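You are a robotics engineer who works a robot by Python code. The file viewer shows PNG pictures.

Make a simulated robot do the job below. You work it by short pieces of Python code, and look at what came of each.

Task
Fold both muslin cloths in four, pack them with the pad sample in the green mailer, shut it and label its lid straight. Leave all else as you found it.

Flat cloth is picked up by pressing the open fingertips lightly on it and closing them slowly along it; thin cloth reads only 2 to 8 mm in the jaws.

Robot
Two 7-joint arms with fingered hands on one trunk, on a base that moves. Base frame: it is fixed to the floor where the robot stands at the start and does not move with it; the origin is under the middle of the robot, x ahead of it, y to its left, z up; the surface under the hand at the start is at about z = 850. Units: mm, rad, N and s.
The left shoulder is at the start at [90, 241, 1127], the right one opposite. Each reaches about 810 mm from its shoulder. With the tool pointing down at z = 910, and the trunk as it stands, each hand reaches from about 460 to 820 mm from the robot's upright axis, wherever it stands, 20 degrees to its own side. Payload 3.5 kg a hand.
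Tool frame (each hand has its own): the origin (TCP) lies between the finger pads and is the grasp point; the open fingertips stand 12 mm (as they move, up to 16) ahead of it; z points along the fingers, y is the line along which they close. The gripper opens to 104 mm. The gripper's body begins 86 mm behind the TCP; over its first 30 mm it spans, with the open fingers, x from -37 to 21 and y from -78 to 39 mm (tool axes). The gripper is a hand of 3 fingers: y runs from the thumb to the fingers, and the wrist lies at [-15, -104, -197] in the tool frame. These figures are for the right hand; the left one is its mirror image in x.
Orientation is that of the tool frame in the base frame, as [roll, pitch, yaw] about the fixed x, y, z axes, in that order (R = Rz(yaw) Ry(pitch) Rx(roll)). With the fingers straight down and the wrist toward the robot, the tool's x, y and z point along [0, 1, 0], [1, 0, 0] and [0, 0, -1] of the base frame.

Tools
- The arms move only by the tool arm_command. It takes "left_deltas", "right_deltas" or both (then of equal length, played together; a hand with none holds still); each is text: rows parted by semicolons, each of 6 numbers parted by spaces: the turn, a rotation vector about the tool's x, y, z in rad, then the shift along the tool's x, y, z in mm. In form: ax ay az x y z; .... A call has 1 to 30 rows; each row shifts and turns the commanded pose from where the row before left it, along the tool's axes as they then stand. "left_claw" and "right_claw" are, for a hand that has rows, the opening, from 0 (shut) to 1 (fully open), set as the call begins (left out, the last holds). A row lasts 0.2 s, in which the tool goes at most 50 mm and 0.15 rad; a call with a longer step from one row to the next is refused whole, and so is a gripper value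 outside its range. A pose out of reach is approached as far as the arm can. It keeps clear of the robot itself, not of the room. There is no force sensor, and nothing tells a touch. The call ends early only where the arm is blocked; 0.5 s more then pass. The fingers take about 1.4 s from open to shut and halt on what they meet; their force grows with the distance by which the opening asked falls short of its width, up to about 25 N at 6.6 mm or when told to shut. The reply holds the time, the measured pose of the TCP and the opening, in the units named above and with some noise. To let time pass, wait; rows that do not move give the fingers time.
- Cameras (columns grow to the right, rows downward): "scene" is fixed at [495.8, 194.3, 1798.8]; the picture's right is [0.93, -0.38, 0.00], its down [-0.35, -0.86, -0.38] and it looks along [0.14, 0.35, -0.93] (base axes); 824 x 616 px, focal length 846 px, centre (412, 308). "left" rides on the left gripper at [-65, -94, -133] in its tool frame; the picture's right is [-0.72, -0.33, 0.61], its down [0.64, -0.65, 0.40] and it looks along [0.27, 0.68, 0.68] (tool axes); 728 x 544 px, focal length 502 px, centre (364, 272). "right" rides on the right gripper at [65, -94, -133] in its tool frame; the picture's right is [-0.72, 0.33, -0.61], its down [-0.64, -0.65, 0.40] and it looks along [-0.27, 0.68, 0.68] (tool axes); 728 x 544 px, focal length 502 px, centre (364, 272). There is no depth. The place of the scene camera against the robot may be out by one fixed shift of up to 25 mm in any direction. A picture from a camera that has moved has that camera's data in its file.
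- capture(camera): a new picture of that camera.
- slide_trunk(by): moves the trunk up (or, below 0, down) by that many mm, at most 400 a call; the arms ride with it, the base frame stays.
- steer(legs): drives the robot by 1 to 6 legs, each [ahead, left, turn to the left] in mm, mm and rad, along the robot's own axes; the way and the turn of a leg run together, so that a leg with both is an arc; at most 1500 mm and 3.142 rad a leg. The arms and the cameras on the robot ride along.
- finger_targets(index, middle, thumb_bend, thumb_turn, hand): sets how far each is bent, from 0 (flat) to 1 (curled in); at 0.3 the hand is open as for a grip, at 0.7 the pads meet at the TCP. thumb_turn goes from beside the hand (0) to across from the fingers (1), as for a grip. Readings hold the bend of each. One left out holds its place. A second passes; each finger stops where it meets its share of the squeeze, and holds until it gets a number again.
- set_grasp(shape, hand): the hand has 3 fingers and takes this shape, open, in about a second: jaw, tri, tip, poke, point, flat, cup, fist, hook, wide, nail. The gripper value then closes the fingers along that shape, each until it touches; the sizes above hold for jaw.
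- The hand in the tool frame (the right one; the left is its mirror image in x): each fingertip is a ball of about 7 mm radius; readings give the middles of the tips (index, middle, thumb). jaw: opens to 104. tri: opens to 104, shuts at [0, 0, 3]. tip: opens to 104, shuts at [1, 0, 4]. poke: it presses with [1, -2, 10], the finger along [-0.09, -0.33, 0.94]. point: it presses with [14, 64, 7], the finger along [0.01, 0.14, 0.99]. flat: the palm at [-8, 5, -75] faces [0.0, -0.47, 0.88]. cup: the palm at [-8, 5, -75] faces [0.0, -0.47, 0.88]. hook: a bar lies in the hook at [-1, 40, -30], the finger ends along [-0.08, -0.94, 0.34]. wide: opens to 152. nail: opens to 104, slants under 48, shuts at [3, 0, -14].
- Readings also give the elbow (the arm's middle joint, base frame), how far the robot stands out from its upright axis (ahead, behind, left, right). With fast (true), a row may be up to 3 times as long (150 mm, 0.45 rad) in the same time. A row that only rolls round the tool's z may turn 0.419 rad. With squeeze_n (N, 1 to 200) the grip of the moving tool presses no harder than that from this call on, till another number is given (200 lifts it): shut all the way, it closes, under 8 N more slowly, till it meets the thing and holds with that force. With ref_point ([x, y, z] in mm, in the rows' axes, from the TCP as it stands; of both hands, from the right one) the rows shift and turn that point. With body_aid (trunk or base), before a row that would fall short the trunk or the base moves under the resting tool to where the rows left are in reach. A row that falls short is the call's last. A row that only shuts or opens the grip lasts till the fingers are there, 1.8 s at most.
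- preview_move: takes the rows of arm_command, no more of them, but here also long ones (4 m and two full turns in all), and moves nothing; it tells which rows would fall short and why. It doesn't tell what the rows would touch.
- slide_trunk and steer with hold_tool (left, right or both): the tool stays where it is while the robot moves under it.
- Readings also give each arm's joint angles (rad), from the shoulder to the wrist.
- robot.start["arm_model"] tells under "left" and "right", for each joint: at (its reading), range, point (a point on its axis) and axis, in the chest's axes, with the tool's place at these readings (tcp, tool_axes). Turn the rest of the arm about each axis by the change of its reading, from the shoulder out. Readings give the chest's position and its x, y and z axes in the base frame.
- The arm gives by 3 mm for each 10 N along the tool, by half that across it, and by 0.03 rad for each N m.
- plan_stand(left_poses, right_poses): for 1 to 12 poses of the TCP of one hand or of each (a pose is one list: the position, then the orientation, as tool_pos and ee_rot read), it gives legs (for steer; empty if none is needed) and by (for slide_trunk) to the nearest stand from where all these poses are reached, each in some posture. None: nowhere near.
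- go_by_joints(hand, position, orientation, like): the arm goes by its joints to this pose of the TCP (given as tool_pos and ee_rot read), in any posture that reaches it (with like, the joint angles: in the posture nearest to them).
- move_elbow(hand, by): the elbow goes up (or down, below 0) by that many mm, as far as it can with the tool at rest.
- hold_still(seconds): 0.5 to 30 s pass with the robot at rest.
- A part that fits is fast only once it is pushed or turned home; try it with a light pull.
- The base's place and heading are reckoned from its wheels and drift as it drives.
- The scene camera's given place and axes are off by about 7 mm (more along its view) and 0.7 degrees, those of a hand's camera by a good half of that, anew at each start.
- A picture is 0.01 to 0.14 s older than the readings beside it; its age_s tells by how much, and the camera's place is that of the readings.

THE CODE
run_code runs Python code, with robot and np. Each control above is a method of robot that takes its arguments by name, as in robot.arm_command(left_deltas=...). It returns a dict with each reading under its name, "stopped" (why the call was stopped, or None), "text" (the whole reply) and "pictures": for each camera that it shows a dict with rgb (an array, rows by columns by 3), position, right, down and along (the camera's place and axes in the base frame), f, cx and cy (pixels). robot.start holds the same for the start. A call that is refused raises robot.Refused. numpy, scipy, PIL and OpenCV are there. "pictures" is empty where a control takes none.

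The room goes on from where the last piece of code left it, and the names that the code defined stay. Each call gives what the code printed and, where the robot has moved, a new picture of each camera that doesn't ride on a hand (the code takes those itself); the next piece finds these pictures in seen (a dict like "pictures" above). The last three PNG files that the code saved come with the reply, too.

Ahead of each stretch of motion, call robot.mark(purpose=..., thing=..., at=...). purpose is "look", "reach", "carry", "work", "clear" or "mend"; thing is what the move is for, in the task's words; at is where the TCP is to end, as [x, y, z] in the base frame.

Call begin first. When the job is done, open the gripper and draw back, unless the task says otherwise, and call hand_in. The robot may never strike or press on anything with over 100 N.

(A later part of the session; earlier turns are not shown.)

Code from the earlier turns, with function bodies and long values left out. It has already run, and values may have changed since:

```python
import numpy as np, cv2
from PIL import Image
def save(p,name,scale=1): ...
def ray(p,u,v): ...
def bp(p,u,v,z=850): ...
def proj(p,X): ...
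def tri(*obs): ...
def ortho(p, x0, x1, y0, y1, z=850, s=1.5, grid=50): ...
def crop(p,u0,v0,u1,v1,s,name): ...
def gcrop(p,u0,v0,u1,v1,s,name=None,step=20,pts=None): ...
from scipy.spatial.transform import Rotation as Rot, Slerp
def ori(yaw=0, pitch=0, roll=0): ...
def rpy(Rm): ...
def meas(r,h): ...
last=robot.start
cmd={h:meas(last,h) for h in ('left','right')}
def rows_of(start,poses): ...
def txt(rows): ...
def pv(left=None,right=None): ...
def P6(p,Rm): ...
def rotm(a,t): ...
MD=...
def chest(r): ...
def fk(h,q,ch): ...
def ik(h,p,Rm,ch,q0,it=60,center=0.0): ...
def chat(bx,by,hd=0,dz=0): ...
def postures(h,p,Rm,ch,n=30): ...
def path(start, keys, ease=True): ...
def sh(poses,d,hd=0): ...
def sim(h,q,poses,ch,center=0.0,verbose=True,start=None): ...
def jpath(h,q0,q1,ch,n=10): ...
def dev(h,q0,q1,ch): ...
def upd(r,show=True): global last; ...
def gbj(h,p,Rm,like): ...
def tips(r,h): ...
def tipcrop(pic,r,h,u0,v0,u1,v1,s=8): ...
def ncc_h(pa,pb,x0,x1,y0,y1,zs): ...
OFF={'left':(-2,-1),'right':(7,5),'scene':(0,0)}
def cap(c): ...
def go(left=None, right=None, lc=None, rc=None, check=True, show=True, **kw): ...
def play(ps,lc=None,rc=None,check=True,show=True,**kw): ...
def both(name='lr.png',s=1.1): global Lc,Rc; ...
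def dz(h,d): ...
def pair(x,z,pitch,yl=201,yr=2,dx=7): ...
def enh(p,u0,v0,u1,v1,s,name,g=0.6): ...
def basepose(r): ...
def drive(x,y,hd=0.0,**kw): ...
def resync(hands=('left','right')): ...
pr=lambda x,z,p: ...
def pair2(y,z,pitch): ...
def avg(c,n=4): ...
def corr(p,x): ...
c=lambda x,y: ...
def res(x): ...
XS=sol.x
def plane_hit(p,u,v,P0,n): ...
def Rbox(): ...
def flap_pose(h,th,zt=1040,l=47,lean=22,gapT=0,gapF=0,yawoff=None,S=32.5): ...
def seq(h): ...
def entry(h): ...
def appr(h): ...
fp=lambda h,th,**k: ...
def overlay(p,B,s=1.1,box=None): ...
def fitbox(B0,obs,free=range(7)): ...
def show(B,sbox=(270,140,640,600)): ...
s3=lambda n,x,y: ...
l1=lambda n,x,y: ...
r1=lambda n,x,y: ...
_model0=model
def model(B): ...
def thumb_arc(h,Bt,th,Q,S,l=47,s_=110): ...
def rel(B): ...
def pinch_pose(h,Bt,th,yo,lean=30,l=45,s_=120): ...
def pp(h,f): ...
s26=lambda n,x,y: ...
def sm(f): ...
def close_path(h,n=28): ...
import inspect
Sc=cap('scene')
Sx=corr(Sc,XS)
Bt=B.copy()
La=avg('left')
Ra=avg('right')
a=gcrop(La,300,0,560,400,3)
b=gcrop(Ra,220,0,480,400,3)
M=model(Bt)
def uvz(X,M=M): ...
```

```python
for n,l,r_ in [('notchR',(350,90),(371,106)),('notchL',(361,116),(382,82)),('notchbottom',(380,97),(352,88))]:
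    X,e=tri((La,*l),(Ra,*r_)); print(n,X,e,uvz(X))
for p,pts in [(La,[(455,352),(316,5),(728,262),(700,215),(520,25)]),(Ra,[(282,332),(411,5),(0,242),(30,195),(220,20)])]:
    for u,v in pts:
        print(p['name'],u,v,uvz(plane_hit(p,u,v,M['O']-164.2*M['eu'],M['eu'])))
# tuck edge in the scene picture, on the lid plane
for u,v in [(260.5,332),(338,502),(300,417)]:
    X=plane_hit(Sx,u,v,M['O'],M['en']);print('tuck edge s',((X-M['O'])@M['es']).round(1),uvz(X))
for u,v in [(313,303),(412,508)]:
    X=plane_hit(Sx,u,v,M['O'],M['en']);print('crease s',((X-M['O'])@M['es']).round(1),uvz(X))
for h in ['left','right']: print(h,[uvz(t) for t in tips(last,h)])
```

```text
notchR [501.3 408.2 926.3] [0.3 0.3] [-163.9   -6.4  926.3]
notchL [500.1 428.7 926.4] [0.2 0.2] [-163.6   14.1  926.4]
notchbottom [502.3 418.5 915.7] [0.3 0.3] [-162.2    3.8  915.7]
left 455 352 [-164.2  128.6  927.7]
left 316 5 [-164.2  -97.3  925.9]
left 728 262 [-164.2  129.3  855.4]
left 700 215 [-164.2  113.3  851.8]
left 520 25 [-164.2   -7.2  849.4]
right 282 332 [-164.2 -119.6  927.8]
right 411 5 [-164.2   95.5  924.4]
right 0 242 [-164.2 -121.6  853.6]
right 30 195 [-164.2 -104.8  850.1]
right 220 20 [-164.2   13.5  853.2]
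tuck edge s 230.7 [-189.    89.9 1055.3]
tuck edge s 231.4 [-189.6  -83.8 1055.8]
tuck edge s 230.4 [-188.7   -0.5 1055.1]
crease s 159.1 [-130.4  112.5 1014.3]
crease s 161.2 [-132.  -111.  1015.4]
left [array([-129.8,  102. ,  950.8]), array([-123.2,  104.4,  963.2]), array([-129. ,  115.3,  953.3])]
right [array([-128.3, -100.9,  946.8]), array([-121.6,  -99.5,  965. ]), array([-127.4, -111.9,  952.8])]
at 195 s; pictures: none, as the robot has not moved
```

```python
src=inspect.getsource(_model0).replace('def model','def _model0').replace('923.','925.').replace('-73*EZ','-75*EZ').replace('66*dt','70*dt')
exec(src)
B=np.array([664.0,428.5,4.14,34.5,90,90,-1,0.])
def P(u,v,z,B_=None):
    M=model(B if B_ is None else B_);return np.r_[(M['O']+u*M['eu']+v*M['ev'])[:2],z]
def tuckpt(phi,th,l,v=0,n=0):
    a=np.radians(th-phi);f=np.radians(phi)
    u=-160*np.cos(f)-l*np.cos(a)-n*np.sin(a);z=925+160*np.sin(f)-l*np.sin(a)+n*np.cos(a)   # n: along the outer normal
    return P(u,v,z)
RZ=lambda d:Rot.from_euler('z',d,degrees=True).as_matrix()
def Rt(down,yawn=0,up=True):
    # tool z points 'down' degrees under the level, toward the box's back; yawn: turn about the flap normal (hand from the right >0)
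    Q=ori(B[2],90-down)
    Q=Q@Rot.from_euler('y',yawn,degrees=True).as_matrix()
    return Q@RZ(180) if up else Q
print(Rt(35,25,False).round(2),Rt(35,25,True).round(2))
print(MD['right']['rng'])
q0=np.array(last['right_joint angles']);ch=chest(last)
p0,Q0=cmd['right']
for up in (True,False):
  for yn in (0,25,40):
    v=-25
    poses=[(p0-60*Q0[:,2],Q0),(tuckpt(35,0,100,v-20),Rt(35,yn,up)),(tuckpt(35,0,57,v),Rt(35,yn,up)),(tuckpt(35,40,57,v),Rt(0,yn,up)),(tuckpt(35,80,57,v),Rt(-30 if up else -10,yn,up)),(tuckpt(38,62,45,v,10),Rt(34,0,up)),(tuckpt(24,108,30,v,0),Rt(40,0,up))]
    print('up',up,'yaw',yn);print(sim('right',q0,poses,ch,center=.05)[1])
```

```text
[[-0.41  0.57  0.71]
 [ 0.88  0.04  0.48]
 [ 0.24  0.82 -0.52]] [[ 0.41 -0.57  0.71]
 [-0.88 -0.04  0.48]
 [-0.24 -0.82 -0.52]]
[[-1.15  2.97]
 [-0.4   2.57]
 [-2.57  2.57]
 [ 0.03  2.51]
 [-2.86  2.86]
 [-2.01  2.01]
 [-3.    3.  ]]
up True yaw 0
   [489. 310. 978.] [ 0.83  1.07 -0.92  2.51  0.31 -0.67 -0.33] e=0.056 elbow [ 227.  -67. 1014.] wrist [ 335.  188. 1053.]
   [ 455.  368. 1074.] [ 2.16  0.39 -1.44  2.12  1.72 -1.65 -1.48] e=0.000 elbow [ 379.   98. 1248.] wrist [ 352.  376. 1273.]
   [ 489.  391. 1049.] [ 2.15  0.33 -1.55  1.99  1.65 -1.56 -1.54] e=0.000 elbow [ 387.  119. 1242.] wrist [ 386.  398. 1248.]
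   [ 478.  390. 1012.] [ 2.18  0.15 -1.92  2.4   0.89 -1.64 -0.88] e=0.000 elbow [ 394.  169. 1244.] wrist [ 281.  391. 1116.]
   [495. 391. 976.] [ 2.02 -0.2  -2.41  2.24  0.37 -2.01 -0.48] e=0.000 elbow [ 401.  267. 1184.] wrist [271. 390. 968.]
   [ 495.  391. 1014.] [ 2.14  0.32 -1.67  2.03  1.57 -1.46 -1.51] e=0.000 elbow [ 389.  120. 1238.] wrist [ 389.  399. 1211.]
   [517. 393. 960.] [ 2.01  0.3  -1.72  1.9   1.55 -1.42 -1.62] e=0.000 elbow [ 402.  125. 1200.] wrist [ 432.  402. 1167.]
0.0
up True yaw 25
   [489. 310. 978.] [ 0.83  1.07 -0.92  2.51  0.31 -0.67 -0.33] e=0.056 elbow [ 227.  -67. 1014.] wrist [ 335.  188. 1053.]
   [ 455.  368. 1074.] [ 1.85  0.63 -1.14  2.23  1.68 -1.55 -1.9 ] e=0.000 elbow [ 370.   30. 1167.] wrist [ 368.  292. 1266.]
   [ 489.  391. 1049.] [ 1.85  0.58 -1.26  2.12  1.59 -1.46 -1.96] e=0.000 elbow [ 380.   47. 1163.] wrist [ 402.  315. 1241.]
   [ 478.  390. 1012.] [ 1.47  0.57 -1.37  2.51  0.57 -1.58 -1.85] e=0.044 elbow [ 374.   49. 1063.] wrist [ 310.  315. 1118.]
   [495. 391. 976.] [ 0.83  0.64 -1.37  2.41 -0.53 -1.23 -2.11] e=0.000 elbow [273.  31. 927.] wrist [288. 306. 974.]
   [ 495.  391. 1014.] [ 1.89  0.31 -1.42  2.03  1.43 -1.71 -1.52] e=0.000 elbow [ 406.  122. 1175.] wrist [ 389.  399. 1211.]
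   [517. 393. 960.] [ 1.89  0.31 -1.59  1.9   1.47 -1.54 -1.62] e=0.000 elbow [ 407.  123. 1170.] wrist [ 432.  402. 1167.]
0.0
up True yaw 40
   [489. 310. 978.] [ 0.83  1.07 -0.92  2.51  0.31 -0.67 -0.33] e=0.056 elbow [ 227.  -67. 1014.] wrist [ 335.  188. 1053.]
   [ 455.  368. 1074.] [ 1.65  0.73 -0.97  2.22  1.74 -1.48 -2.22] e=0.000 elbow [ 354.    4. 1121.] wrist [ 392.  248. 1252.]
   [ 489.  391. 1049.] [ 1.64  0.67 -1.08  2.11  1.65 -1.41 -2.29] e=0.000 elbow [ 366.   22. 1114.] wrist [ 425.  271. 1227.]
   [ 478.  390. 1012.] [ 1.39  0.79 -1.25  2.51  0.74 -1.22 -2.2 ] e=0.026 elbow [ 332.   -8. 1057.] wrist [ 335.  265. 1117.]
   [495. 391. 976.] [ 0.83  0.8  -1.25  2.43 -0.27 -0.91 -2.33] e=0.000 elbow [257. -10. 953.] wrist [312. 262. 987.]
   [ 495.  391. 1014.] [ 1.93  0.32 -1.46  2.03  1.45 -1.67 -1.52] e=0.000 elbow [ 404.  121. 1183.] wrist [ 389.  399. 1211.]
   [517. 393. 960.] [ 1.91  0.31 -1.61  1.9   1.48 -1.52 -1.62] e=0.000 elbow [ 406.  123. 1174.] wrist [ 432.  402. 1167.]
0.0
up False yaw 0
   [489. 310. 978.] [ 0.83  1.07 -0.92  2.51  0.31 -0.67 -0.33] e=0.056 elbow [ 227.  -67. 1014.] wrist [ 335.  188. 1053.]
   [ 455.  368. 1074.] [ 0.19 -0.33 -0.87  2.51 -0.97 -1.14  0.17] e=0.118 elbow [128. 307. 853.] wrist [ 252.  374. 1096.]
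   [ 489.  391. 1049.] [ 0.3  -0.15 -0.82  2.5  -0.83 -1.19  0.31] e=0.000 elbow [164. 254. 840.] wrist [ 269.  360. 1077.]
   [ 478.  390. 1012.] [ 0.24  0.28 -0.97  2.14 -1.91 -0.89  1.61] e=0.000 elbow [144. 128. 836.] wrist [283. 361. 907.]
   [495. 391. 976.] [ 0.4   0.32 -1.09  1.83 -2.11 -1.16  1.93] e=0.000 elbow [188. 117. 846.] wrist [320. 363. 839.]
   [ 495.  391. 1014.] [ 0.35  0.06 -0.89  2.44 -0.89 -1.2   0.6 ] e=0.000 elbow [180. 191. 836.] wrist [ 275.  360. 1038.]
   [517. 393. 960.] [ 0.34  0.11 -0.85  2.32 -0.82 -1.17  0.69] e=0.000 elbow [178. 177. 836.] wrist [ 300.  362. 1007.]
0.0
up False yaw 25
   [489. 310. 978.] [ 0.83  1.07 -0.92  2.51  0.31 -0.67 -0.33] e=0.056 elbow [ 227.  -67. 1014.] wrist [ 335.  188. 1053.]
   [ 455.  368. 1074.] [ 0.14 -0.4  -0.27  2.51  0.25 -0.96 -0.28] e=0.215 elbow [126. 313. 856.] wrist [ 318.  277. 1057.]
   [ 489.  391. 1049.] [ 0.12 -0.34 -0.34  2.51  0.14 -0.93 -0.17] e=0.066 elbow [120. 298. 849.] wrist [ 311.  287. 1053.]
   [ 478.  390. 1012.] [ 0.01  0.21 -0.5   2.2   0.28  0.28 -0.2 ] e=0.000 elbow [ 84. 138. 834.] wrist [314. 281. 907.]
   [495. 391. 976.] [ 0.13  0.26 -0.57  1.9   0.24  0.67 -0.18] e=0.000 elbow [120. 125. 835.] wrist [351. 283. 844.]
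   [ 495.  391. 1014.] [-0.04 -0.33 -0.68  2.44 -0.78 -0.76  0.13] e=0.000 elbow [ 72. 302. 854.] wrist [ 275.  360. 1038.]
   [517. 393. 960.] [ 0.12 -0.13 -0.68  2.32 -0.8  -0.92  0.42] e=0.000 elbow [115. 244. 834.] wrist [ 300.  362. 1007.]
0.0
up False yaw 40
   [489. 310. 978.] [ 0.83  1.07 -0.92  2.51  0.31 -0.67 -0.33] e=0.056 elbow [ 227.  -67. 1014.] wrist [ 335.  188. 1053.]
   [ 455.  368. 1074.] [ 0.24  0.01 -0.12  2.51  0.7  -0.91  0.03] e=0.137 elbow [157. 187. 832.] wrist [ 332.  213. 1049.]
   [ 489.  391. 1049.] [ 0.21 -0.02 -0.24  2.51  0.5  -0.88  0.09] e=0.006 elbow [148. 201. 831.] wrist [ 325.  240. 1044.]
   [ 478.  390. 1012.] [ 0.25  0.55 -0.66  2.14  0.62  0.42 -0.17] e=0.000 elbow [153.  45. 867.] wrist [347. 242. 907.]
   [495. 391. 976.] [ 0.39  0.55 -0.81  1.85  0.47  0.77 -0.1 ] e=0.000 elbow [186.  48. 872.] wrist [384. 244. 849.]
   [ 495.  391. 1014.] [-0.04 -0.33 -0.68  2.44 -0.78 -0.76  0.13] e=0.000 elbow [ 72. 302. 854.] wrist [ 275.  360. 1038.]
   [517. 393. 960.] [ 0.12 -0.13 -0.68  2.32 -0.8  -0.92  0.42] e=0.000 elbow [115. 244. 834.] wrist [ 300.  362. 1007.]
0.0
at 195 s; pictures: none, as the robot has not moved
```

```python
def hand_caps(h,w):
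    sx=1 if h=='right' else -1;f=w/104
    L=lambda a,b:np.array(a,float)*(1-f)+np.array(b,float)*f
    idx=[(L([6,7,4],[6,59,3]),7.5),(L([9,22,-17],[9,62,-22]),9),(L([12,36,-42],[12,55,-48]),10),(np.array([12,27,-82.]),12)]
    mid=[(L([-11,7,4],[-11,59,4]),7.5),(L([-13,22,-17],[-13,62,-22]),9),(L([-15,36,-42],[-15,55,-48]),10),(np.array([-15,27,-82.]),12)]
    th=[(L([0,-8,3],[0,-60,2]),8),(L([0,-27,-20],[0,-59,-28]),10),(L([0,-45,-52],[0,-56,-62]),12),(np.array([0,-52,-105.]),17)]
    body=[(np.array([-8,15,-100.]),26),(np.array([-10,-45,-130.]),32),(np.array([-15,-104,-197.]),45)]
    cam=[(np.array([65,-94,-133.]),14),(np.array([70,-106,-145.]),18),(np.array([30,-110,-175.]),12)]
    pts=[];
    for nm,ch_ in (('idx',idx),('mid',mid),('th',th),('body',body),('cam',cam)):
        for (a,ra),(b,rb) in zip(ch_[:-1],ch_[1:]):
            for t in np.linspace(0,1,7): pts.append((nm,(a+(b-a)*t)*[sx,1,1],ra+(rb-ra)*t))
    return pts
def panels(B_):
    M=model(B_);out={}
    out['lid']=[M['hL'],M['lidL'],M['lidR'],M['hR']]
    out['tuck']=[M['t0L'],M['t1L']+10*M['dT'],M['t2L'],M['t2R'],M['t1R']+10*M['dT'],M['t0R']]
    for n in 'LR':
        out['flap'+n]=[M['h'+n],M['root'+n],M['tip'+n],M['c2'+n],M['c3'+n]]
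        out['side'+n]=[M['F'+n+'t'],M['B'+n+'t'],M['B'+n+'b'],M['F'+n+'b']]
    out['front']=[M['FLt'],M['FRt'],M['FRb'],M['FLb']];out['back']=[M['BLt'],M['BRt'],M['BRb'],M['BLb']]
    out['table']=[np.array(x,float) for x in ([438,-300,850],[1100,-300,850],[1100,950,850],[438,950,850])]
    return out
def dpoly(X,poly):
    poly=np.array(poly);n=np.cross(poly[1]-poly[0],poly[2]-poly[1]);n/=np.linalg.norm(n)
    d=np.full(len(X),1e9);ins=np.ones(len(X),bool)
    for a,b in zip(poly,np.roll(poly,-1,0)):
        t=np.clip((X-a)@(b-a)/((b-a)@(b-a)),0,1);d=np.minimum(d,np.linalg.norm(X-a-t[:,None]*(b-a),axis=1))
        ins&=(np.cross(b-a,X-a)@n)>=0
    return np.where(ins,np.abs((X-poly[0])@n),d)
def clear(h,poses,w,Bs,every=1,skip=()):
    for i,(p,Q) in enumerate(poses):
        if i%every and i!=len(poses)-1: continue
        hc=hand_caps(h,w[i] if hasattr(w,'__len__') else w);X=np.array([c[1] for c in hc])@Q.T+p;rad=np.array([c[2] for c in hc])
        res=[]
        for k,poly in panels(Bs[i] if isinstance(Bs,list) else Bs).items():
            if k in skip: continue
            d=dpoly(X,poly)-rad-1.5;j=d.argmin();res.append((round(d[j]),k,hc[j][0]))
        res.sort();print(i,uvz(p,model(B)),res[:3])
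def slerp(Ra,Rb,t): return Slerp([0,1],Rot.from_matrix([Ra,Rb]))(t).as_matrix()
VP=-8;YN=8
p0,Q0=cmd['right'];Qg=Rt(35,YN)
keysR=[(2,p0-2*Q0[:,2],Q0),(5,p0-30*Q0[:,2],slerp(Q0,Qg,.04)),(10,P(-198,-88,988),slerp(Q0,Qg,.42)),(14,P(-222,-48,1035),slerp(Q0,Qg,.75)),(18,tuckpt(34.5,-1,102,VP-6),Qg),(22,tuckpt(34.5,-1,56,VP),Qg)]
pr=path(cmd['right'],keysR)
clear('right',pr,30,B)
sim('right',q0,[pr[i] for i in (4,7,9,11,13,17,21)],ch,center=.05)
pv(right=pr);
```

```text
0 [-128.5 -105.6  954. ] [(3, 'flapR', 'th'), (16, 'sideR', 'th'), (24, 'lid', 'mid')]
1 [-129.7 -105.6  954.6] [(3, 'flapR', 'th'), (16, 'sideR', 'th'), (25, 'lid', 'mid')]
2 [-135.1 -105.7  956.9] [(3, 'flapR', 'th'), (19, 'sideR', 'th'), (26, 'front', 'idx')]
3 [-145.2 -105.8  961.4] [(4, 'flapR', 'th'), (24, 'sideR', 'th'), (27, 'front', 'idx')]
4 [-155.3 -105.6  966. ] [(9, 'flapR', 'th'), (28, 'front', 'idx'), (29, 'sideR', 'th')]
5 [-164.1 -104.1  969.8] [(16, 'flapR', 'th'), (29, 'front', 'idx'), (34, 'sideR', 'th')]
6 [-173.  -101.4  973.5] [(23, 'flapR', 'th'), (32, 'front', 'idx'), (40, 'sideR', 'th')]
7 [-181.9  -97.5  977.5] [(31, 'flapR', 'th'), (37, 'front', 'idx'), (44, 'tuck', 'th')]
8 [-190.3  -93.   982.2] [(39, 'flapR', 'th'), (40, 'tuck', 'th'), (44, 'front', 'idx')]
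9 [-198.  -88.  988.] [(34, 'tuck', 'th'), (48, 'flapR', 'th'), (50, 'lid', 'th')]
10 [-205.9  -80.6  997. ] [(28, 'tuck', 'th'), (54, 'lid', 'th'), (59, 'flapR', 'th')]
11 [-213.9  -70.  1009.4] [(20, 'tuck', 'th'), (61, 'lid', 'th'), (72, 'flapR', 'th')]
12 [-220.   -58.4 1022.8] [(15, 'tuck', 'th'), (68, 'lid', 'th'), (87, 'flapR', 'th')]
13 [-222.  -48. 1035.] [(10, 'tuck', 'th'), (74, 'lid', 'th'), (98, 'flapR', 'th')]
14 [-221.   -38.2 1047.3] [(9, 'tuck', 'th'), (79, 'lid', 'th'), (110, 'flapR', 'th')]
15 [-219.3  -28.1 1060.3] [(17, 'tuck', 'th'), (86, 'lid', 'th'), (122, 'front', 'idx')]
16 [-217.2  -19.5 1070.7] [(25, 'tuck', 'th'), (91, 'lid', 'th'), (130, 'front', 'idx')]
17 [-214.9  -14.  1074.9] [(26, 'tuck', 'idx'), (91, 'lid', 'idx'), (133, 'front', 'idx')]
18 [-208.1  -11.3 1070.9] [(20, 'tuck', 'idx'), (83, 'lid', 'idx'), (127, 'front', 'idx')]
19 [-196.    -9.5 1062.2] [(13, 'tuck', 'idx'), (68, 'lid', 'idx'), (114, 'front', 'idx')]
20 [-183.9   -8.5 1053.1] [(13, 'tuck', 'idx'), (54, 'lid', 'idx'), (102, 'front', 'idx')]
21 [-177.5   -8.  1048.1] [(13, 'tuck', 'idx'), (47, 'lid', 'idx'), (96, 'front', 'idx')]
   [517. 312. 966.] [ 1.23  1.11 -1.34  2.46  0.2  -0.63 -0.14] e=0.000 elbow [ 253.  -71. 1057.] wrist [ 349.  192. 1053.]
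   [490. 318. 977.] [ 1.46  1.11 -1.4   2.51  0.69 -0.73 -0.64] e=0.008 elbow [ 266.  -70. 1089.] wrist [ 346.  198. 1097.]
   [473. 326. 988.] [ 1.4   0.99 -1.16  2.51  1.04 -1.04 -1.04] e=0.009 elbow [ 293.  -50. 1076.] wrist [ 346.  218. 1135.]
   [ 456.  343. 1009.] [ 1.6   0.83 -1.18  2.49  1.24 -1.29 -1.15] e=0.000 elbow [ 336.  -17. 1105.] wrist [ 340.  254. 1178.]
   [ 446.  365. 1035.] [ 1.83  0.65 -1.26  2.39  1.44 -1.44 -1.25] e=0.000 elbow [ 370.   28. 1158.] wrist [ 339.  299. 1220.]
   [ 451.  399. 1075.] [ 2.14  0.38 -1.41  2.11  1.71 -1.56 -1.55] e=0.000 elbow [ 382.  103. 1243.] wrist [ 350.  379. 1274.]
   [ 488.  408. 1048.] [ 2.1   0.36 -1.51  2.02  1.62 -1.49 -1.63] e=0.000 elbow [ 389.  109. 1230.] wrist [ 387.  388. 1247.]
right hand would fall short: row 8, 9, 10 (row 8: joint 4 at its end (1 is at the shoulder); short by 5.0 mm and 0.035 rad; another posture of the arm reaches the last pose; with body_aid the robot looks for a place from which the rows are in reach)
right fingertips at the last pose, as now bent (base frame): [[491.0, 401.0, 1045.0], [485.0, 419.0, 1044.0], [495.0, 408.0, 1055.0]]
at 195 s; pictures: scene
```

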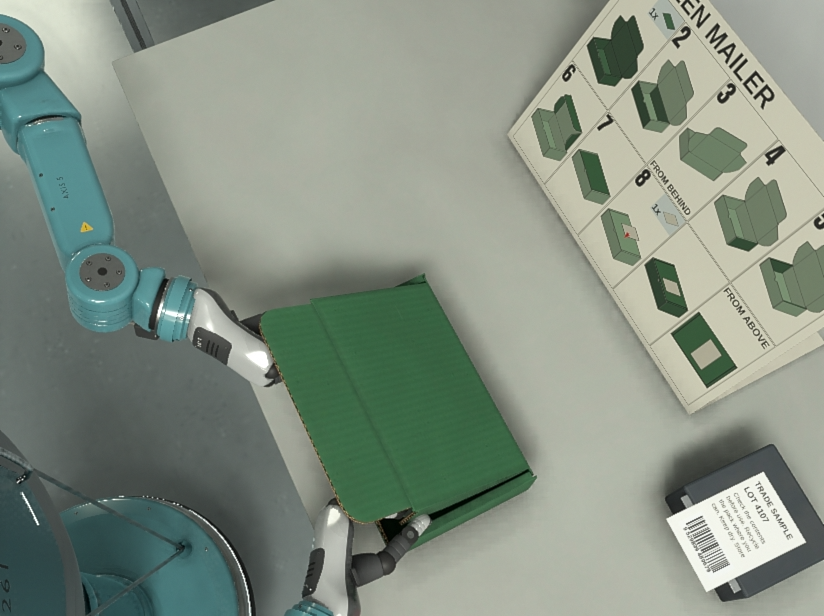

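```python
keysR=[(2,p0-2*Q0[:,2],Q0),(5,p0-30*Q0[:,2]+[0,1,0],slerp(Q0,Qg,.07)),(10,P(-194,-62,986),slerp(Q0,Qg,.5)),(14,P(-226,-28,1035),slerp(Q0,Qg,.85)),(18,tuckpt(34.5,-1,104,VP-4),Qg),(22,tuckpt(34.5,-1,56,VP),Qg)]
pr=path(cmd['right'],keysR)
clear('right',pr,30,B)
sim('right',q0,[pr[i] for i in (4,6,7,8,9,11,13,17,21)],ch,center=.05)
pv(right=pr);
arc=[(tuckpt(35,t,56,VP),Rt(35-t*65/80,YN)) for t in (20,40,60,80)]
pv(right=[pr[i] for i in (4,7,9,11,13,15,17,21)]+arc);
```

```text
0 [-128.5 -105.6  954. ] [(3, 'flapR', 'th'), (16, 'sideR', 'th'), (24, 'lid', 'mid')]
1 [-129.7 -105.6  954.6] [(3, 'flapR', 'th'), (16, 'sideR', 'th'), (25, 'lid', 'mid')]
2 [-135.1 -105.4  957. ] [(3, 'flapR', 'th'), (19, 'sideR', 'th'), (26, 'front', 'idx')]
3 [-145.2 -105.1  961.4] [(3, 'flapR', 'th'), (24, 'sideR', 'th'), (26, 'front', 'idx')]
4 [-155.2 -104.6  966. ] [(8, 'flapR', 'th'), (27, 'front', 'idx'), (30, 'sideR', 'th')]
5 [-163.4 -101.1  969.5] [(13, 'flapR', 'th'), (27, 'front', 'idx'), (35, 'sideR', 'th')]
6 [-171.1  -93.2  972.9] [(19, 'flapR', 'th'), (29, 'front', 'idx'), (42, 'lid', 'mid')]
7 [-178.7  -82.8  976.4] [(28, 'flapR', 'th'), (33, 'front', 'idx'), (38, 'tuck', 'th')]
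8 [-186.3  -71.8  980.6] [(31, 'tuck', 'th'), (39, 'front', 'idx'), (40, 'flapR', 'th')]
9 [-194.  -62.  986.] [(26, 'tuck', 'th'), (45, 'lid', 'th'), (48, 'front', 'idx')]
10 [-203.5  -52.9  995. ] [(21, 'tuck', 'th'), (50, 'lid', 'th'), (60, 'front', 'idx')]
11 [-214.1  -43.5 1008. ] [(17, 'tuck', 'th'), (60, 'lid', 'th'), (77, 'front', 'idx')]
12 [-222.7  -34.8 1022.2] [(16, 'tuck', 'th'), (70, 'lid', 'th'), (93, 'front', 'idx')]
13 [-226.  -28. 1035.] [(13, 'tuck', 'th'), (78, 'lid', 'th'), (105, 'front', 'idx')]
14 [-225.   -22.8 1047.7] [(13, 'tuck', 'th'), (83, 'lid', 'th'), (114, 'front', 'idx')]
15 [-222.9  -18.4 1061.1] [(19, 'tuck', 'th'), (89, 'lid', 'th'), (125, 'front', 'idx')]
16 [-219.9  -14.7 1071.7] [(27, 'tuck', 'th'), (94, 'lid', 'th'), (133, 'front', 'idx')]
17 [-216.5  -12.  1076. ] [(28, 'tuck', 'idx'), (93, 'lid', 'idx'), (135, 'front', 'idx')]
18 [-208.8  -10.2 1071.9] [(20, 'tuck', 'idx'), (84, 'lid', 'idx'), (128, 'front', 'idx')]
19 [-196.2   -9.  1062.8] [(13, 'tuck', 'idx'), (69, 'lid', 'idx'), (115, 'front', 'idx')]
20 [-184.    -8.3 1053.3] [(13, 'tuck', 'idx'), (54, 'lid', 'idx'), (102, 'front', 'idx')]
21 [-177.5   -8.  1048.1] [(13, 'tuck', 'idx'), (47, 'lid', 'idx'), (96, 'front', 'idx')]
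   [517. 313. 966.] [ 1.28  1.12 -1.37  2.46  0.26 -0.62 -0.21] e=0.000 elbow [ 256.  -71. 1063.] wrist [ 352.  192. 1058.]
   [500. 323. 973.] [ 1.47  1.09 -1.46  2.49  0.57 -0.7  -0.51] e=0.000 elbow [ 272.  -66. 1087.] wrist [ 350.  203. 1086.]
   [492. 333. 976.] [ 1.58  1.03 -1.49  2.49  0.76 -0.79 -0.7 ] e=0.000 elbow [ 290.  -57. 1101.] wrist [ 351.  216. 1106.]
   [483. 343. 981.] [ 1.66  0.96 -1.49  2.48  0.93 -0.9  -0.86] e=0.000 elbow [ 310.  -42. 1114.] wrist [ 353.  234. 1125.]
   [475. 353. 986.] [ 1.73  0.88 -1.48  2.47  1.06 -1.01 -0.97] e=0.000 elbow [ 328.  -26. 1127.] wrist [ 352.  252. 1144.]
   [ 454.  370. 1008.] [ 1.89  0.7  -1.46  2.42  1.32 -1.23 -1.15] e=0.000 elbow [ 361.   16. 1167.] wrist [ 344.  295. 1188.]
   [ 441.  384. 1035.] [ 2.04  0.53 -1.45  2.32  1.54 -1.39 -1.3 ] e=0.000 elbow [ 377.   60. 1210.] wrist [ 338.  336. 1228.]
   [ 449.  401. 1076.] [ 2.19  0.38 -1.45  2.11  1.73 -1.52 -1.55] e=0.000 elbow [ 377.  103. 1254.] wrist [ 348.  381. 1275.]
   [ 488.  408. 1048.] [ 2.13  0.36 -1.53  2.02  1.64 -1.47 -1.64] e=0.000 elbow [ 386.  108. 1236.] wrist [ 387.  388. 1247.]
every row is in reach
right fingertips at the last pose, as now bent (base frame): [[491.0, 401.0, 1044.0], [485.0, 419.0, 1044.0], [495.0, 408.0, 1055.0]]
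right hand would fall short: row 12 (row 12: the arm would meet the robot's body; short by 21.0 mm and 0.297 rad; another posture of the arm reaches the last pose; with body_aid the robot looks for a place from which the rows are in reach)
right fingertips at the last pose, as now bent (base frame): [[500.0, 401.0, 979.0], [497.0, 420.0, 975.0], [493.0, 408.0, 988.0]]
at 195 s; pictures: scene
```

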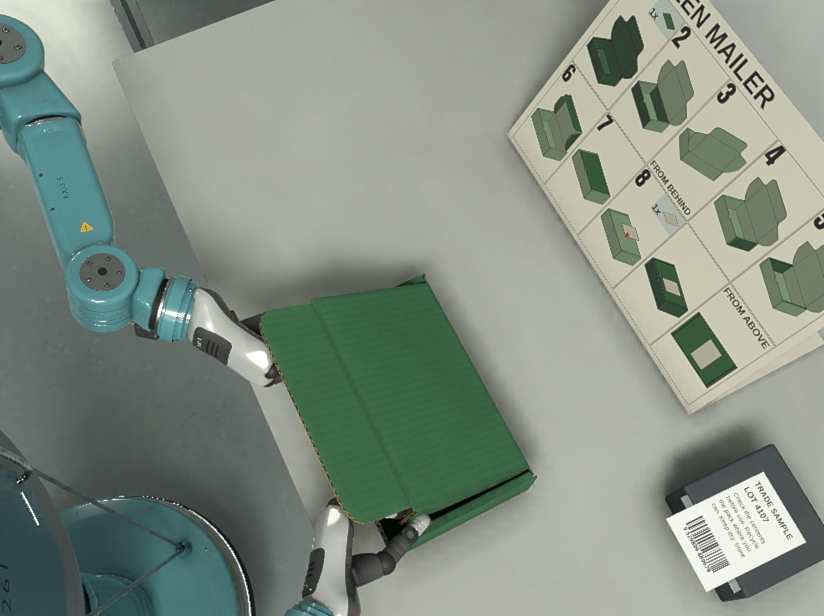

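```python
def mk(VP,YN,endd,ph1=35):
    Qg=Rt(35,YN)
    keysR=[(2,p0-2*Q0[:,2],Q0),(5,p0-30*Q0[:,2]+[0,1,0],slerp(Q0,Qg,.07)),(10,P(-194,-62,986),slerp(Q0,Qg,.5)),(14,P(-226,VP-20,1035),slerp(Q0,Qg,.85)),(18,tuckpt(34.5,-1,104,VP-4-YN*.4),Qg),(22,tuckpt(34.5,-1,56,VP),Qg)]
    pr=path(cmd['right'],keysR)
    arc=[(tuckpt(35+(ph1-35)*t/80,t,56,VP),Rt(35-t*(35-endd)/80,YN)) for t in (10,20,30,40,50,60,70,80)]
    return pr,arc
for VP_,YN_,e_ in [(-8,8,-18),(0,18,-25),(10,25,-30),(0,25,-25),(-25,8,-22)]:
    pr,arc=mk(VP_,YN_,e_);print(VP_,YN_,e_)
    print(robot.preview_move(right_deltas=txt(rows_of(cmd['right'],[pr[i] for i in (4,6,8,9,11,13,15,17,21)]+arc)))['text'].split('\n')[0])
```

```text
-8 8 -18
every row is in reach
0 18 -25
every row is in reach
10 25 -30
every row is in reach
0 25 -25
every row is in reach
-25 8 -22
every row is in reach
at 195 s; pictures: scene
```

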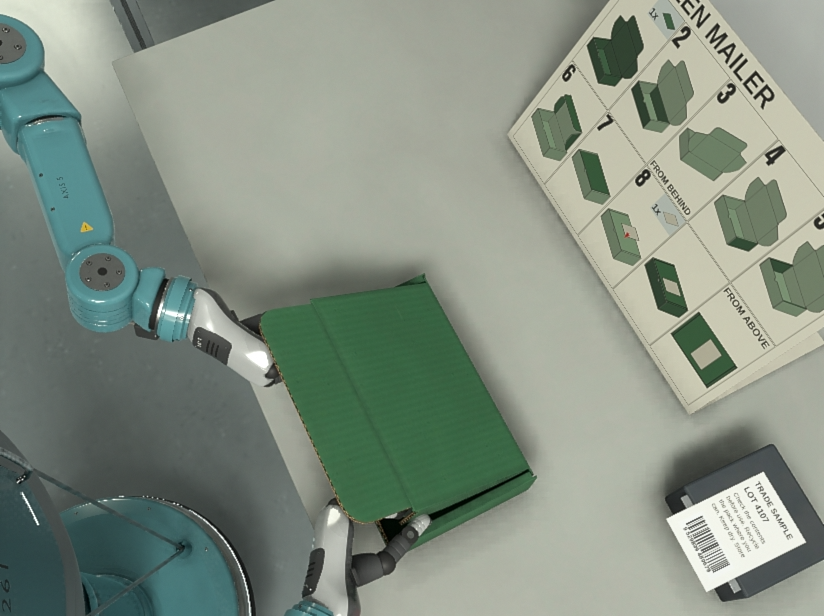

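```python
VP,YN=0,16
pr,arc=mk(VP,YN,-25)
clear('right',pr,30,B,every=2)
robot.mark(purpose='reach',thing='tuck flap of the mailer lid',at=[round(float(x)) for x in pr[-1][0]])
r=play({'right':pr},rc=.3)
both('lr.png');Sc=cap('scene'); Sx=corr(Sc,XS);show(B,sbox=(200,240,580,600))
```

```text
0 [-128.5 -105.6  954. ] [(3, 'flapR', 'th'), (16, 'sideR', 'th'), (24, 'lid', 'mid')]
2 [-135.1 -105.4  957. ] [(3, 'flapR', 'th'), (19, 'sideR', 'th'), (26, 'front', 'idx')]
4 [-155.2 -104.6  966. ] [(8, 'flapR', 'th'), (27, 'front', 'idx'), (30, 'sideR', 'th')]
6 [-171.1  -93.7  972.9] [(19, 'flapR', 'th'), (30, 'front', 'idx'), (42, 'lid', 'mid')]
8 [-186.3  -72.4  980.6] [(32, 'tuck', 'th'), (40, 'flapR', 'th'), (40, 'front', 'idx')]
10 [-203.5  -50.9  995. ] [(21, 'tuck', 'th'), (50, 'lid', 'th'), (60, 'front', 'idx')]
12 [-222.6  -27.1 1022.2] [(16, 'tuck', 'th'), (70, 'lid', 'th'), (93, 'front', 'idx')]
14 [-225.1  -16.7 1047.7] [(13, 'tuck', 'th'), (83, 'lid', 'th'), (114, 'front', 'idx')]
16 [-220.1  -12.6 1071.7] [(27, 'tuck', 'th'), (94, 'lid', 'idx'), (132, 'front', 'idx')]
18 [-208.7   -7.4 1071.9] [(20, 'tuck', 'idx'), (83, 'lid', 'idx'), (128, 'front', 'idx')]
20 [-184.    -1.4 1053.3] [(13, 'tuck', 'idx'), (54, 'lid', 'idx'), (102, 'front', 'idx')]
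21 [-177.5    0.  1048.1] [(13, 'tuck', 'idx'), (46, 'lid', 'idx'), (95, 'front', 'idx')]
Traceback (most recent call last):
  File "code91", line 5, in <module>
    r=play({'right':pr},rc=.3)
  File "code14", line 18, in play
    assert mr<=.15 and ms<=50,(h,mr,ms)
           ^^^^^^^^^^^^^^^^^^
AssertionError: ('right', np.float64(0.17506289294148317), np.float64(20.946985095498054))
at 195 s; pictures: none, as the robot has not moved
```

```python
Qg=Rt(35,YN)
keysR=[(2,p0-2*Q0[:,2],Q0),(5,p0-30*Q0[:,2]+[0,1,0],slerp(Q0,Qg,.07)),(12,P(-194,-62,986),slerp(Q0,Qg,.5)),(17,P(-226,VP-20,1035),slerp(Q0,Qg,.85)),(21,tuckpt(34.5,-1,104,VP-4-YN*.4),Qg),(25,tuckpt(34.5,-1,56,VP),Qg)]
pr=path(cmd['right'],keysR)
r=play({'right':pr},rc=.3)
both('lr.png');Sc=cap('scene'); Sx=corr(Sc,XS);show(B,sbox=(200,240,580,600))
```

```text
t 202.0 stopped None base [23.6, 429.0, 0.003] chest [94.1, 428.1, 1132.6]
left [525.7 523.6 955.1] err [-3.   0.3  1.3] rot err [0.1 0.  0.1] w 1.6 q [ 1.38  0.92 -1.58  2.45 -0.1  -0.96  0.21] elb [303.6, 893.5, 1048.5]
right [ 486.8  416.3 1047.5] err [-0.2  0.6 -0.6] rot err [ 0.2 -0.1  0. ] w 31.9 q [ 2.24  0.43 -1.66  2.05  1.72 -1.24 -1.77] elb [368.7, 92.2, 1260.1]
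at 202 s; pictures: scene, lr.png, a.png
```

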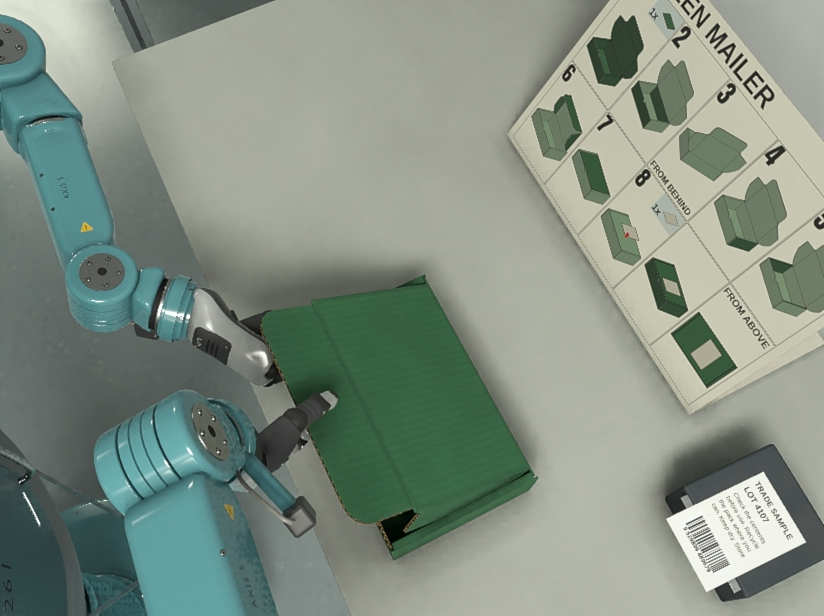

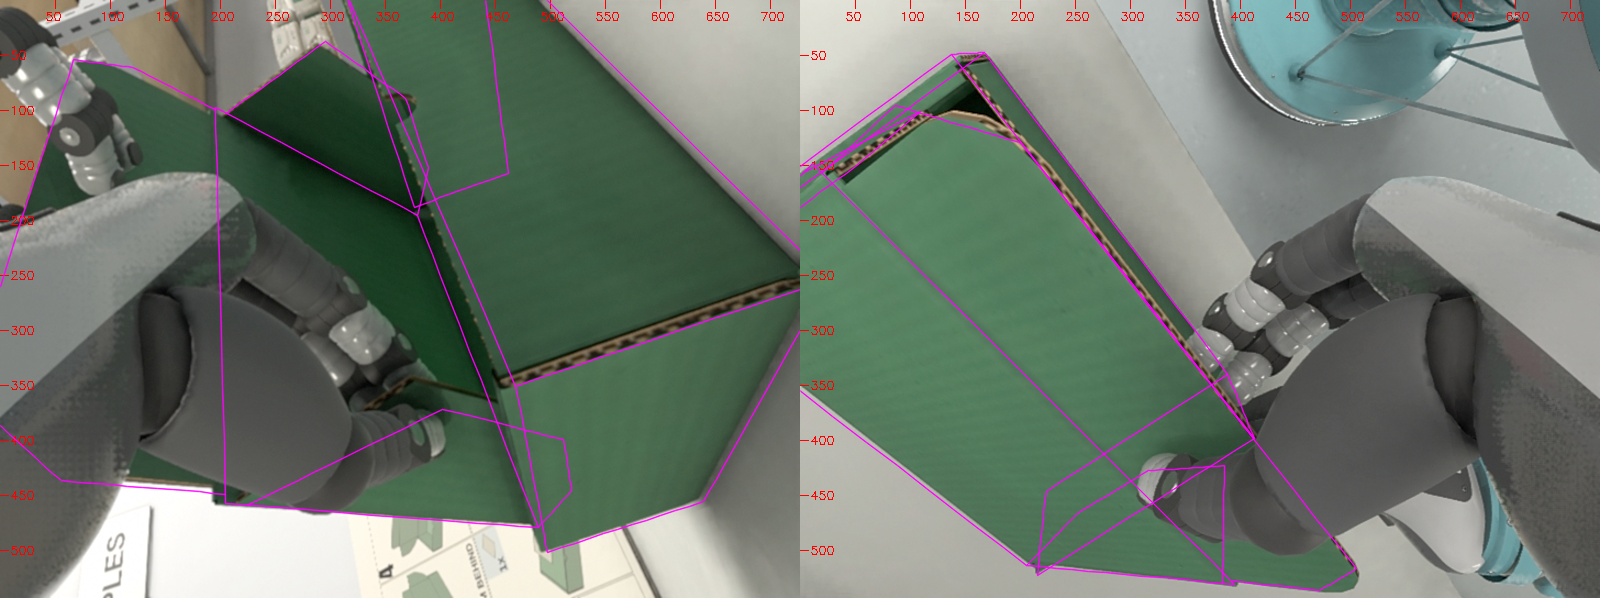

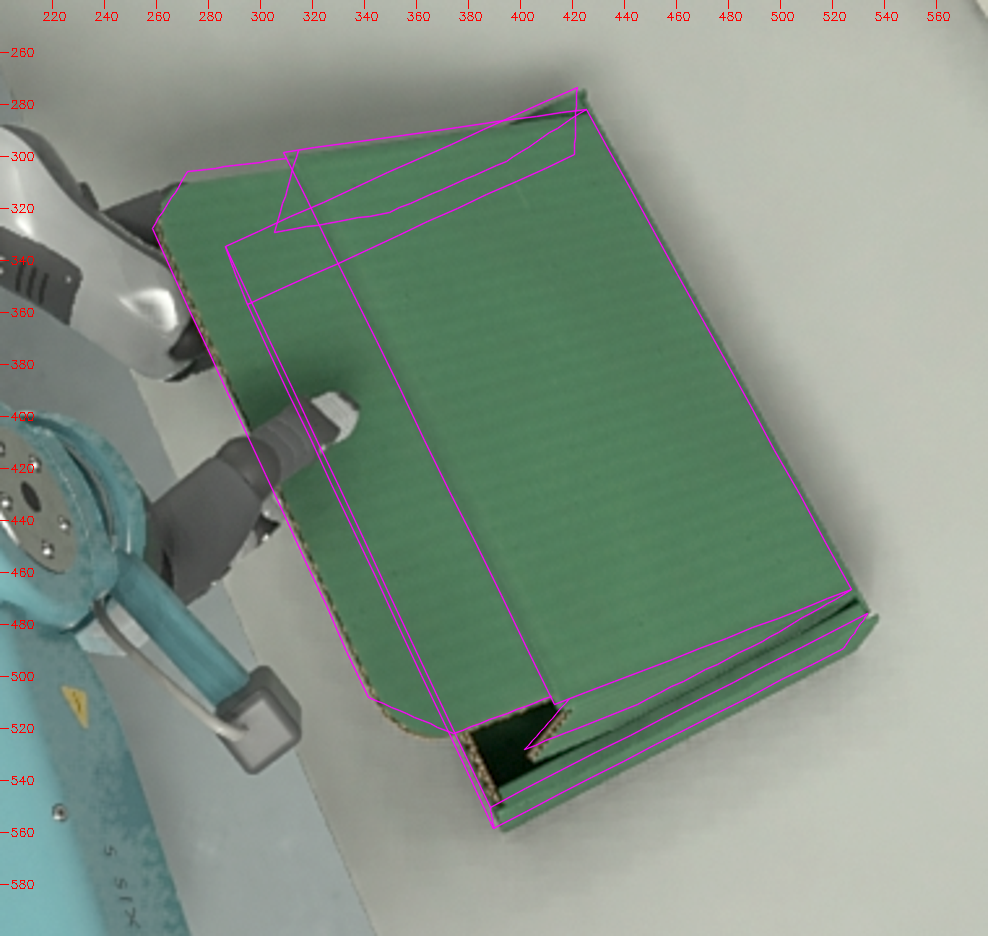

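```python
pL0,QL0=cmd['left']
def Rback(lean,yaw=0):
    # left hand, jaws along the back wall, thumb to the left
    return RZ(B[2]+yaw)@Rot.from_euler('y',-lean,degrees=True).as_matrix()@np.array([[1,0,0],[0,-1,0],[0,0,-1.]])
Qb=Rback(12,-2.4);print(Qb.round(2))
VB=48
keysL=[(2,pL0-2*QL0[:,2],QL0),(5,pL0-32*QL0[:,2]+[0,3,0],QL0),(9,P(-160,190,975),slerp(QL0,Qb,.12)),(14,P(-70,222,1005),slerp(QL0,Qb,.6)),(19,P(22,160,990),slerp(QL0,Qb,.95)),(23,P(32,VB+12,955),Qb),(26,P(30,VB,922),Qb)]
pl=path(cmd['left'],keysL)
ws=[min(104,max(0,(i+1)*.2*74)) for i in range(len(pl))]
clear('left',pl,ws,B)
sim('left',last['left_joint angles'],[pl[i] for i in (4,6,8,11,13,18,22,25)],chest(last),center=.05)
pv(left=pl);
clear('left',[(P(u,VB,915),Qb) for u in (24,22,20,18)],104,B)
```

```text
[[ 0.98  0.03  0.21]
 [ 0.03 -1.    0.01]
 [ 0.21  0.   -0.98]]
0 [-128.7  104.3  954. ] [(-6, 'flapL', 'th'), (17, 'sideL', 'th'), (25, 'front', 'idx')]
1 [-129.9  104.4  954.6] [(1, 'flapL', 'th'), (16, 'sideL', 'th'), (25, 'lid', 'mid')]
2 [-136.9  105.   957.4] [(9, 'flapL', 'th'), (19, 'sideL', 'th'), (26, 'lid', 'mid')]
3 [-148.8  106.2  962.5] [(19, 'flapL', 'th'), (26, 'sideL', 'th'), (28, 'lid', 'mid')]
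4 [-157.1  107.4  966.8] [(28, 'lid', 'mid'), (28, 'tuck', 'mid'), (30, 'flapL', 'th')]
5 [-159.8  118.6  969.1] [(27, 'lid', 'mid'), (27, 'tuck', 'mid'), (35, 'front', 'idx')]
6 [-160.8  143.5  970.8] [(24, 'flapL', 'mid'), (25, 'lid', 'mid'), (25, 'tuck', 'mid')]
7 [-160.7  170.9  972.5] [(7, 'flapL', 'mid'), (24, 'lid', 'mid'), (24, 'tuck', 'mid')]
8 [-160.  190.  975.] [(14, 'flapL', 'mid'), (25, 'tuck', 'mid'), (26, 'lid', 'mid')]
9 [-153.   200.8  980. ] [(20, 'flapL', 'mid'), (25, 'tuck', 'mid'), (26, 'lid', 'mid')]
10 [-136.5  210.1  987.7] [(25, 'lid', 'mid'), (26, 'flapL', 'idx'), (27, 'tuck', 'mid')]
11 [-114.4  217.1  995.9] [(29, 'flapL', 'idx'), (29, 'lid', 'idx'), (32, 'tuck', 'idx')]
12 [ -90.9  221.3 1002.4] [(35, 'flapL', 'idx'), (35, 'lid', 'idx'), (41, 'tuck', 'idx')]
13 [ -70.  222. 1005.] [(42, 'flapL', 'idx'), (42, 'lid', 'idx'), (52, 'tuck', 'idx')]
14 [ -49.7  217.3 1004.2] [(44, 'flapL', 'idx'), (44, 'lid', 'idx'), (63, 'tuck', 'idx')]
15 [ -27.2  206.9 1001.9] [(44, 'flapL', 'idx'), (44, 'lid', 'idx'), (67, 'sideL', 'idx')]
16 [ -5.7 192.7 998.6] [(45, 'flapL', 'idx'), (45, 'lid', 'idx'), (61, 'sideL', 'idx')]
17 [ 11.7 176.4 994.5] [(48, 'flapL', 'idx'), (48, 'lid', 'idx'), (56, 'back', 'idx')]
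18 [ 22. 160. 990.] [(50, 'lid', 'idx'), (51, 'flapL', 'idx'), (53, 'back', 'idx')]
19 [ 26.9 136.7 983.8] [(47, 'lid', 'idx'), (49, 'back', 'idx'), (59, 'flapL', 'idx')]
20 [ 30.1 105.4 975.1] [(42, 'back', 'idx'), (42, 'lid', 'idx'), (60, 'sideL', 'th')]
21 [ 31.8  76.4 965.1] [(34, 'back', 'idx'), (34, 'lid', 'idx'), (42, 'sideL', 'th')]
22 [ 32.  60. 955.] [(26, 'back', 'idx'), (26, 'lid', 'idx'), (35, 'flapL', 'th')]
23 [ 31.3  54.1 942.6] [(17, 'back', 'idx'), (18, 'lid', 'idx'), (28, 'flapL', 'th')]
24 [ 30.5  50.  929.4] [(11, 'back', 'idx'), (12, 'lid', 'idx'), (24, 'flapL', 'th')]
25 [ 30.  48. 922.] [(8, 'back', 'idx'), (9, 'lid', 'idx'), (22, 'flapL', 'th')]
   [500. 524. 967.] [ 1.32  0.93 -1.51  2.51 -0.07 -1.    0.15] e=0.046 elbow [ 298.  893. 1043.] wrist [ 325.  615. 1042.]
   [493. 560. 971.] [ 1.21  1.1  -1.34  2.51  0.08 -0.81  0.05] e=0.084 elbow [ 255.  925. 1050.] wrist [ 335.  657. 1051.]
   [491. 606. 975.] [ 1.17  1.33 -1.19  2.51  0.4  -0.6  -0.11] e=0.072 elbow [ 202.  955. 1082.] wrist [ 338.  711. 1073.]
   [534. 637. 996.] [ 1.47  1.3  -1.2   2.3   1.25 -0.71 -0.6 ] e=0.000 elbow [ 219.  952. 1108.] wrist [ 395.  737. 1140.]
   [ 578.  645. 1005.] [ 1.58  1.12 -1.19  1.96  1.62 -0.93 -0.86] e=0.000 elbow [ 269.  928. 1110.] wrist [ 473.  747. 1173.]
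   [674. 590. 990.] [ 1.68  0.54 -1.19  1.1   1.79 -1.3  -1.11] e=0.000 elbow [ 386.  801. 1117.] wrist [ 635.  693. 1184.]
   [692. 491. 955.] [ 1.66  0.23 -1.18  0.83  1.7  -1.26 -1.1 ] e=0.000 elbow [ 413.  713. 1107.] wrist [ 662.  594. 1151.]
   [690. 479. 922.] [ 1.6   0.21 -1.18  0.83  1.66 -1.21 -1.11] e=0.000 elbow [ 412.  706. 1089.] wrist [ 661.  582. 1118.]
left hand would fall short: row 4, 5, 6, 7, 8, 9 (row 4: joint 4 at its end (1 is at the shoulder); short by 5.0 mm and 0.0 rad; another posture of the arm reaches the last pose; with body_aid the robot looks for a place from which the rows are in reach)
left fingertips at the last pose, as now bent (base frame): [[685.0, 474.0, 918.0], [701.0, 475.0, 921.0], [690.0, 487.0, 921.0]]
0 [ 24.  48. 915.] [(0, 'back', 'idx'), (1, 'lid', 'idx'), (15, 'flapL', 'th')]
1 [ 22.  48. 915.] [(-2, 'back', 'idx'), (-1, 'lid', 'idx'), (13, 'flapL', 'th')]
2 [ 20.  48. 915.] [(-4, 'back', 'idx'), (-3, 'lid', 'idx'), (11, 'flapL', 'th')]
3 [ 18.  48. 915.] [(-6, 'back', 'idx'), (-5, 'lid', 'idx'), (9, 'flapL', 'th')]
at 202 s; pictures: scene
```

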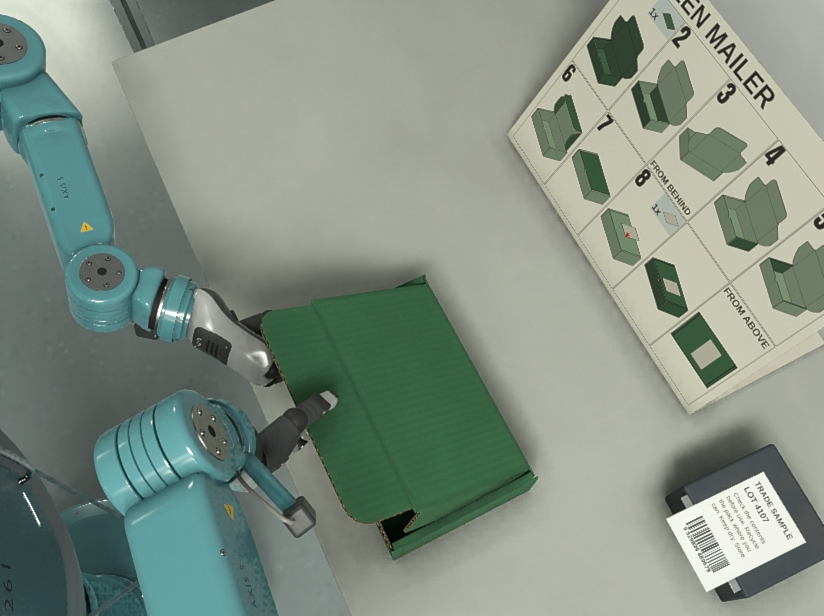

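```python
keysL=[(2,pL0-2*QL0[:,2],RZ(-1)@QL0),(6,pL0-26*QL0[:,2]+[0,5,0],RZ(-16)@QL0),(11,P(-148,190,975),RZ(-24)@slerp(QL0,Qb,.2)),(16,P(-60,218,1003),RZ(-10)@slerp(QL0,Qb,.65)),(20,P(22,160,990),slerp(QL0,Qb,.95)),(24,P(33,VB+12,955),Qb),(27,P(31,VB,917),Qb)]
pl=path(cmd['left'],keysL)
ws=[min(104,max(0,(i+1)*.2*74)) for i in range(len(pl))]
clear('left',pl[:14],ws,B)
sim('left',last['left_joint angles'],[pl[i] for i in (2,3,4,5,6,8,10,13,18,22,26)],chest(last),center=.05)
pv(left=pl);
rw=np.array(rows_of(cmd['left'],pl));print(np.linalg.norm(rw[:,:3],axis=1).max(),np.linalg.norm(rw[:,3:],axis=1).max())
```

```text
0 [-128.7  104.3  954. ] [(-6, 'flapL', 'th'), (17, 'sideL', 'th'), (25, 'front', 'idx')]
1 [-129.9  104.4  954.6] [(1, 'flapL', 'th'), (16, 'sideL', 'th'), (25, 'lid', 'mid')]
2 [-134.   104.9  956. ] [(9, 'flapL', 'th'), (18, 'sideL', 'th'), (26, 'front', 'idx')]
3 [-141.   106.1  958.6] [(17, 'flapL', 'th'), (22, 'sideL', 'th'), (27, 'front', 'idx')]
4 [-148.   107.7  961.6] [(26, 'flapL', 'th'), (28, 'front', 'idx'), (29, 'sideL', 'th')]
5 [-151.5  109.3  964.3] [(30, 'front', 'idx'), (34, 'flapL', 'th'), (34, 'lid', 'mid')]
6 [-151.7  117.2  966.4] [(33, 'front', 'idx'), (35, 'lid', 'mid'), (35, 'tuck', 'mid')]
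7 [-151.2  134.3  968.2] [(34, 'front', 'idx'), (34, 'tuck', 'mid'), (35, 'lid', 'mid')]
8 [-150.1  155.5  970.1] [(23, 'flapL', 'mid'), (32, 'tuck', 'mid'), (35, 'front', 'idx')]
9 [-148.9  175.7  972.3] [(18, 'flapL', 'mid'), (32, 'tuck', 'mid'), (33, 'lid', 'mid')]
10 [-148.  190.  975.] [(22, 'flapL', 'mid'), (34, 'lid', 'mid'), (34, 'tuck', 'mid')]
11 [-141.5  199.3  979.9] [(23, 'flapL', 'mid'), (31, 'lid', 'mid'), (33, 'tuck', 'mid')]
12 [-125.7  207.4  987.1] [(24, 'flapL', 'mid'), (27, 'lid', 'mid'), (30, 'tuck', 'mid')]
13 [-104.4  213.7  994.6] [(29, 'flapL', 'mid'), (29, 'lid', 'mid'), (35, 'tuck', 'mid')]
   [523. 523. 956.] [ 1.37  0.97 -1.57  2.46 -0.08 -0.86  0.19] e=0.000 elbow [ 293.  902. 1055.] wrist [ 341.  627. 1036.]
   [516. 524. 959.] [ 1.37  1.03 -1.56  2.47 -0.06 -0.73  0.16] e=0.000 elbow [ 279.  913. 1061.] wrist [ 342.  641. 1038.]
   [509. 525. 962.] [ 1.39  1.09 -1.55  2.46 -0.01 -0.59  0.11] e=0.000 elbow [ 266.  923. 1069.] wrist [ 346.  656. 1041.]
   [505. 527. 964.] [ 1.42  1.13 -1.57  2.45  0.06 -0.49  0.05] e=0.000 elbow [ 259.  929. 1077.] wrist [ 350.  667. 1045.]
   [504. 534. 966.] [ 1.49  1.18 -1.6   2.43  0.17 -0.39 -0.03] e=0.000 elbow [ 250.  936. 1089.] wrist [ 357.  680. 1051.]
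   [503. 573. 970.] [ 1.99  1.29 -2.07  2.37  0.78 -0.12 -0.51] e=0.000 elbow [ 223.  951. 1140.] wrist [ 374.  726. 1069.]
   [503. 607. 975.] [ 2.48  1.29 -2.52  2.28 -0.6   0.18  0.99] e=0.000 elbow [ 205.  954. 1177.] wrist [ 390.  763. 1090.]
   [544. 634. 995.] [ 2.36  1.19 -2.21  2.05 -0.89  0.51  1.58] e=0.000 elbow [ 233.  941. 1188.] wrist [ 450.  769. 1146.]
   [660. 607. 995.] [ 2.03  0.66 -1.83  1.24 -0.87  1.    1.89] e=0.000 elbow [ 362.  833. 1187.] wrist [ 614.  712. 1187.]
   [691. 507. 965.] [ 1.87  0.3  -1.69  0.86 -0.95  1.08  1.96] e=0.000 elbow [ 409.  732. 1157.] wrist [ 661.  610. 1161.]
   [691. 479. 917.] [ 1.77  0.23 -1.65  0.82 -1.03  1.02  1.96] e=0.000 elbow [ 414.  711. 1127.] wrist [ 662.  582. 1113.]
every row is in reach
left fingertips at the last pose, as now bent (base frame): [[686.0, 474.0, 914.0], [702.0, 475.0, 916.0], [692.0, 488.0, 916.0]]
0.10591230713907124 32.51128878118739
at 202 s; pictures: scene
```

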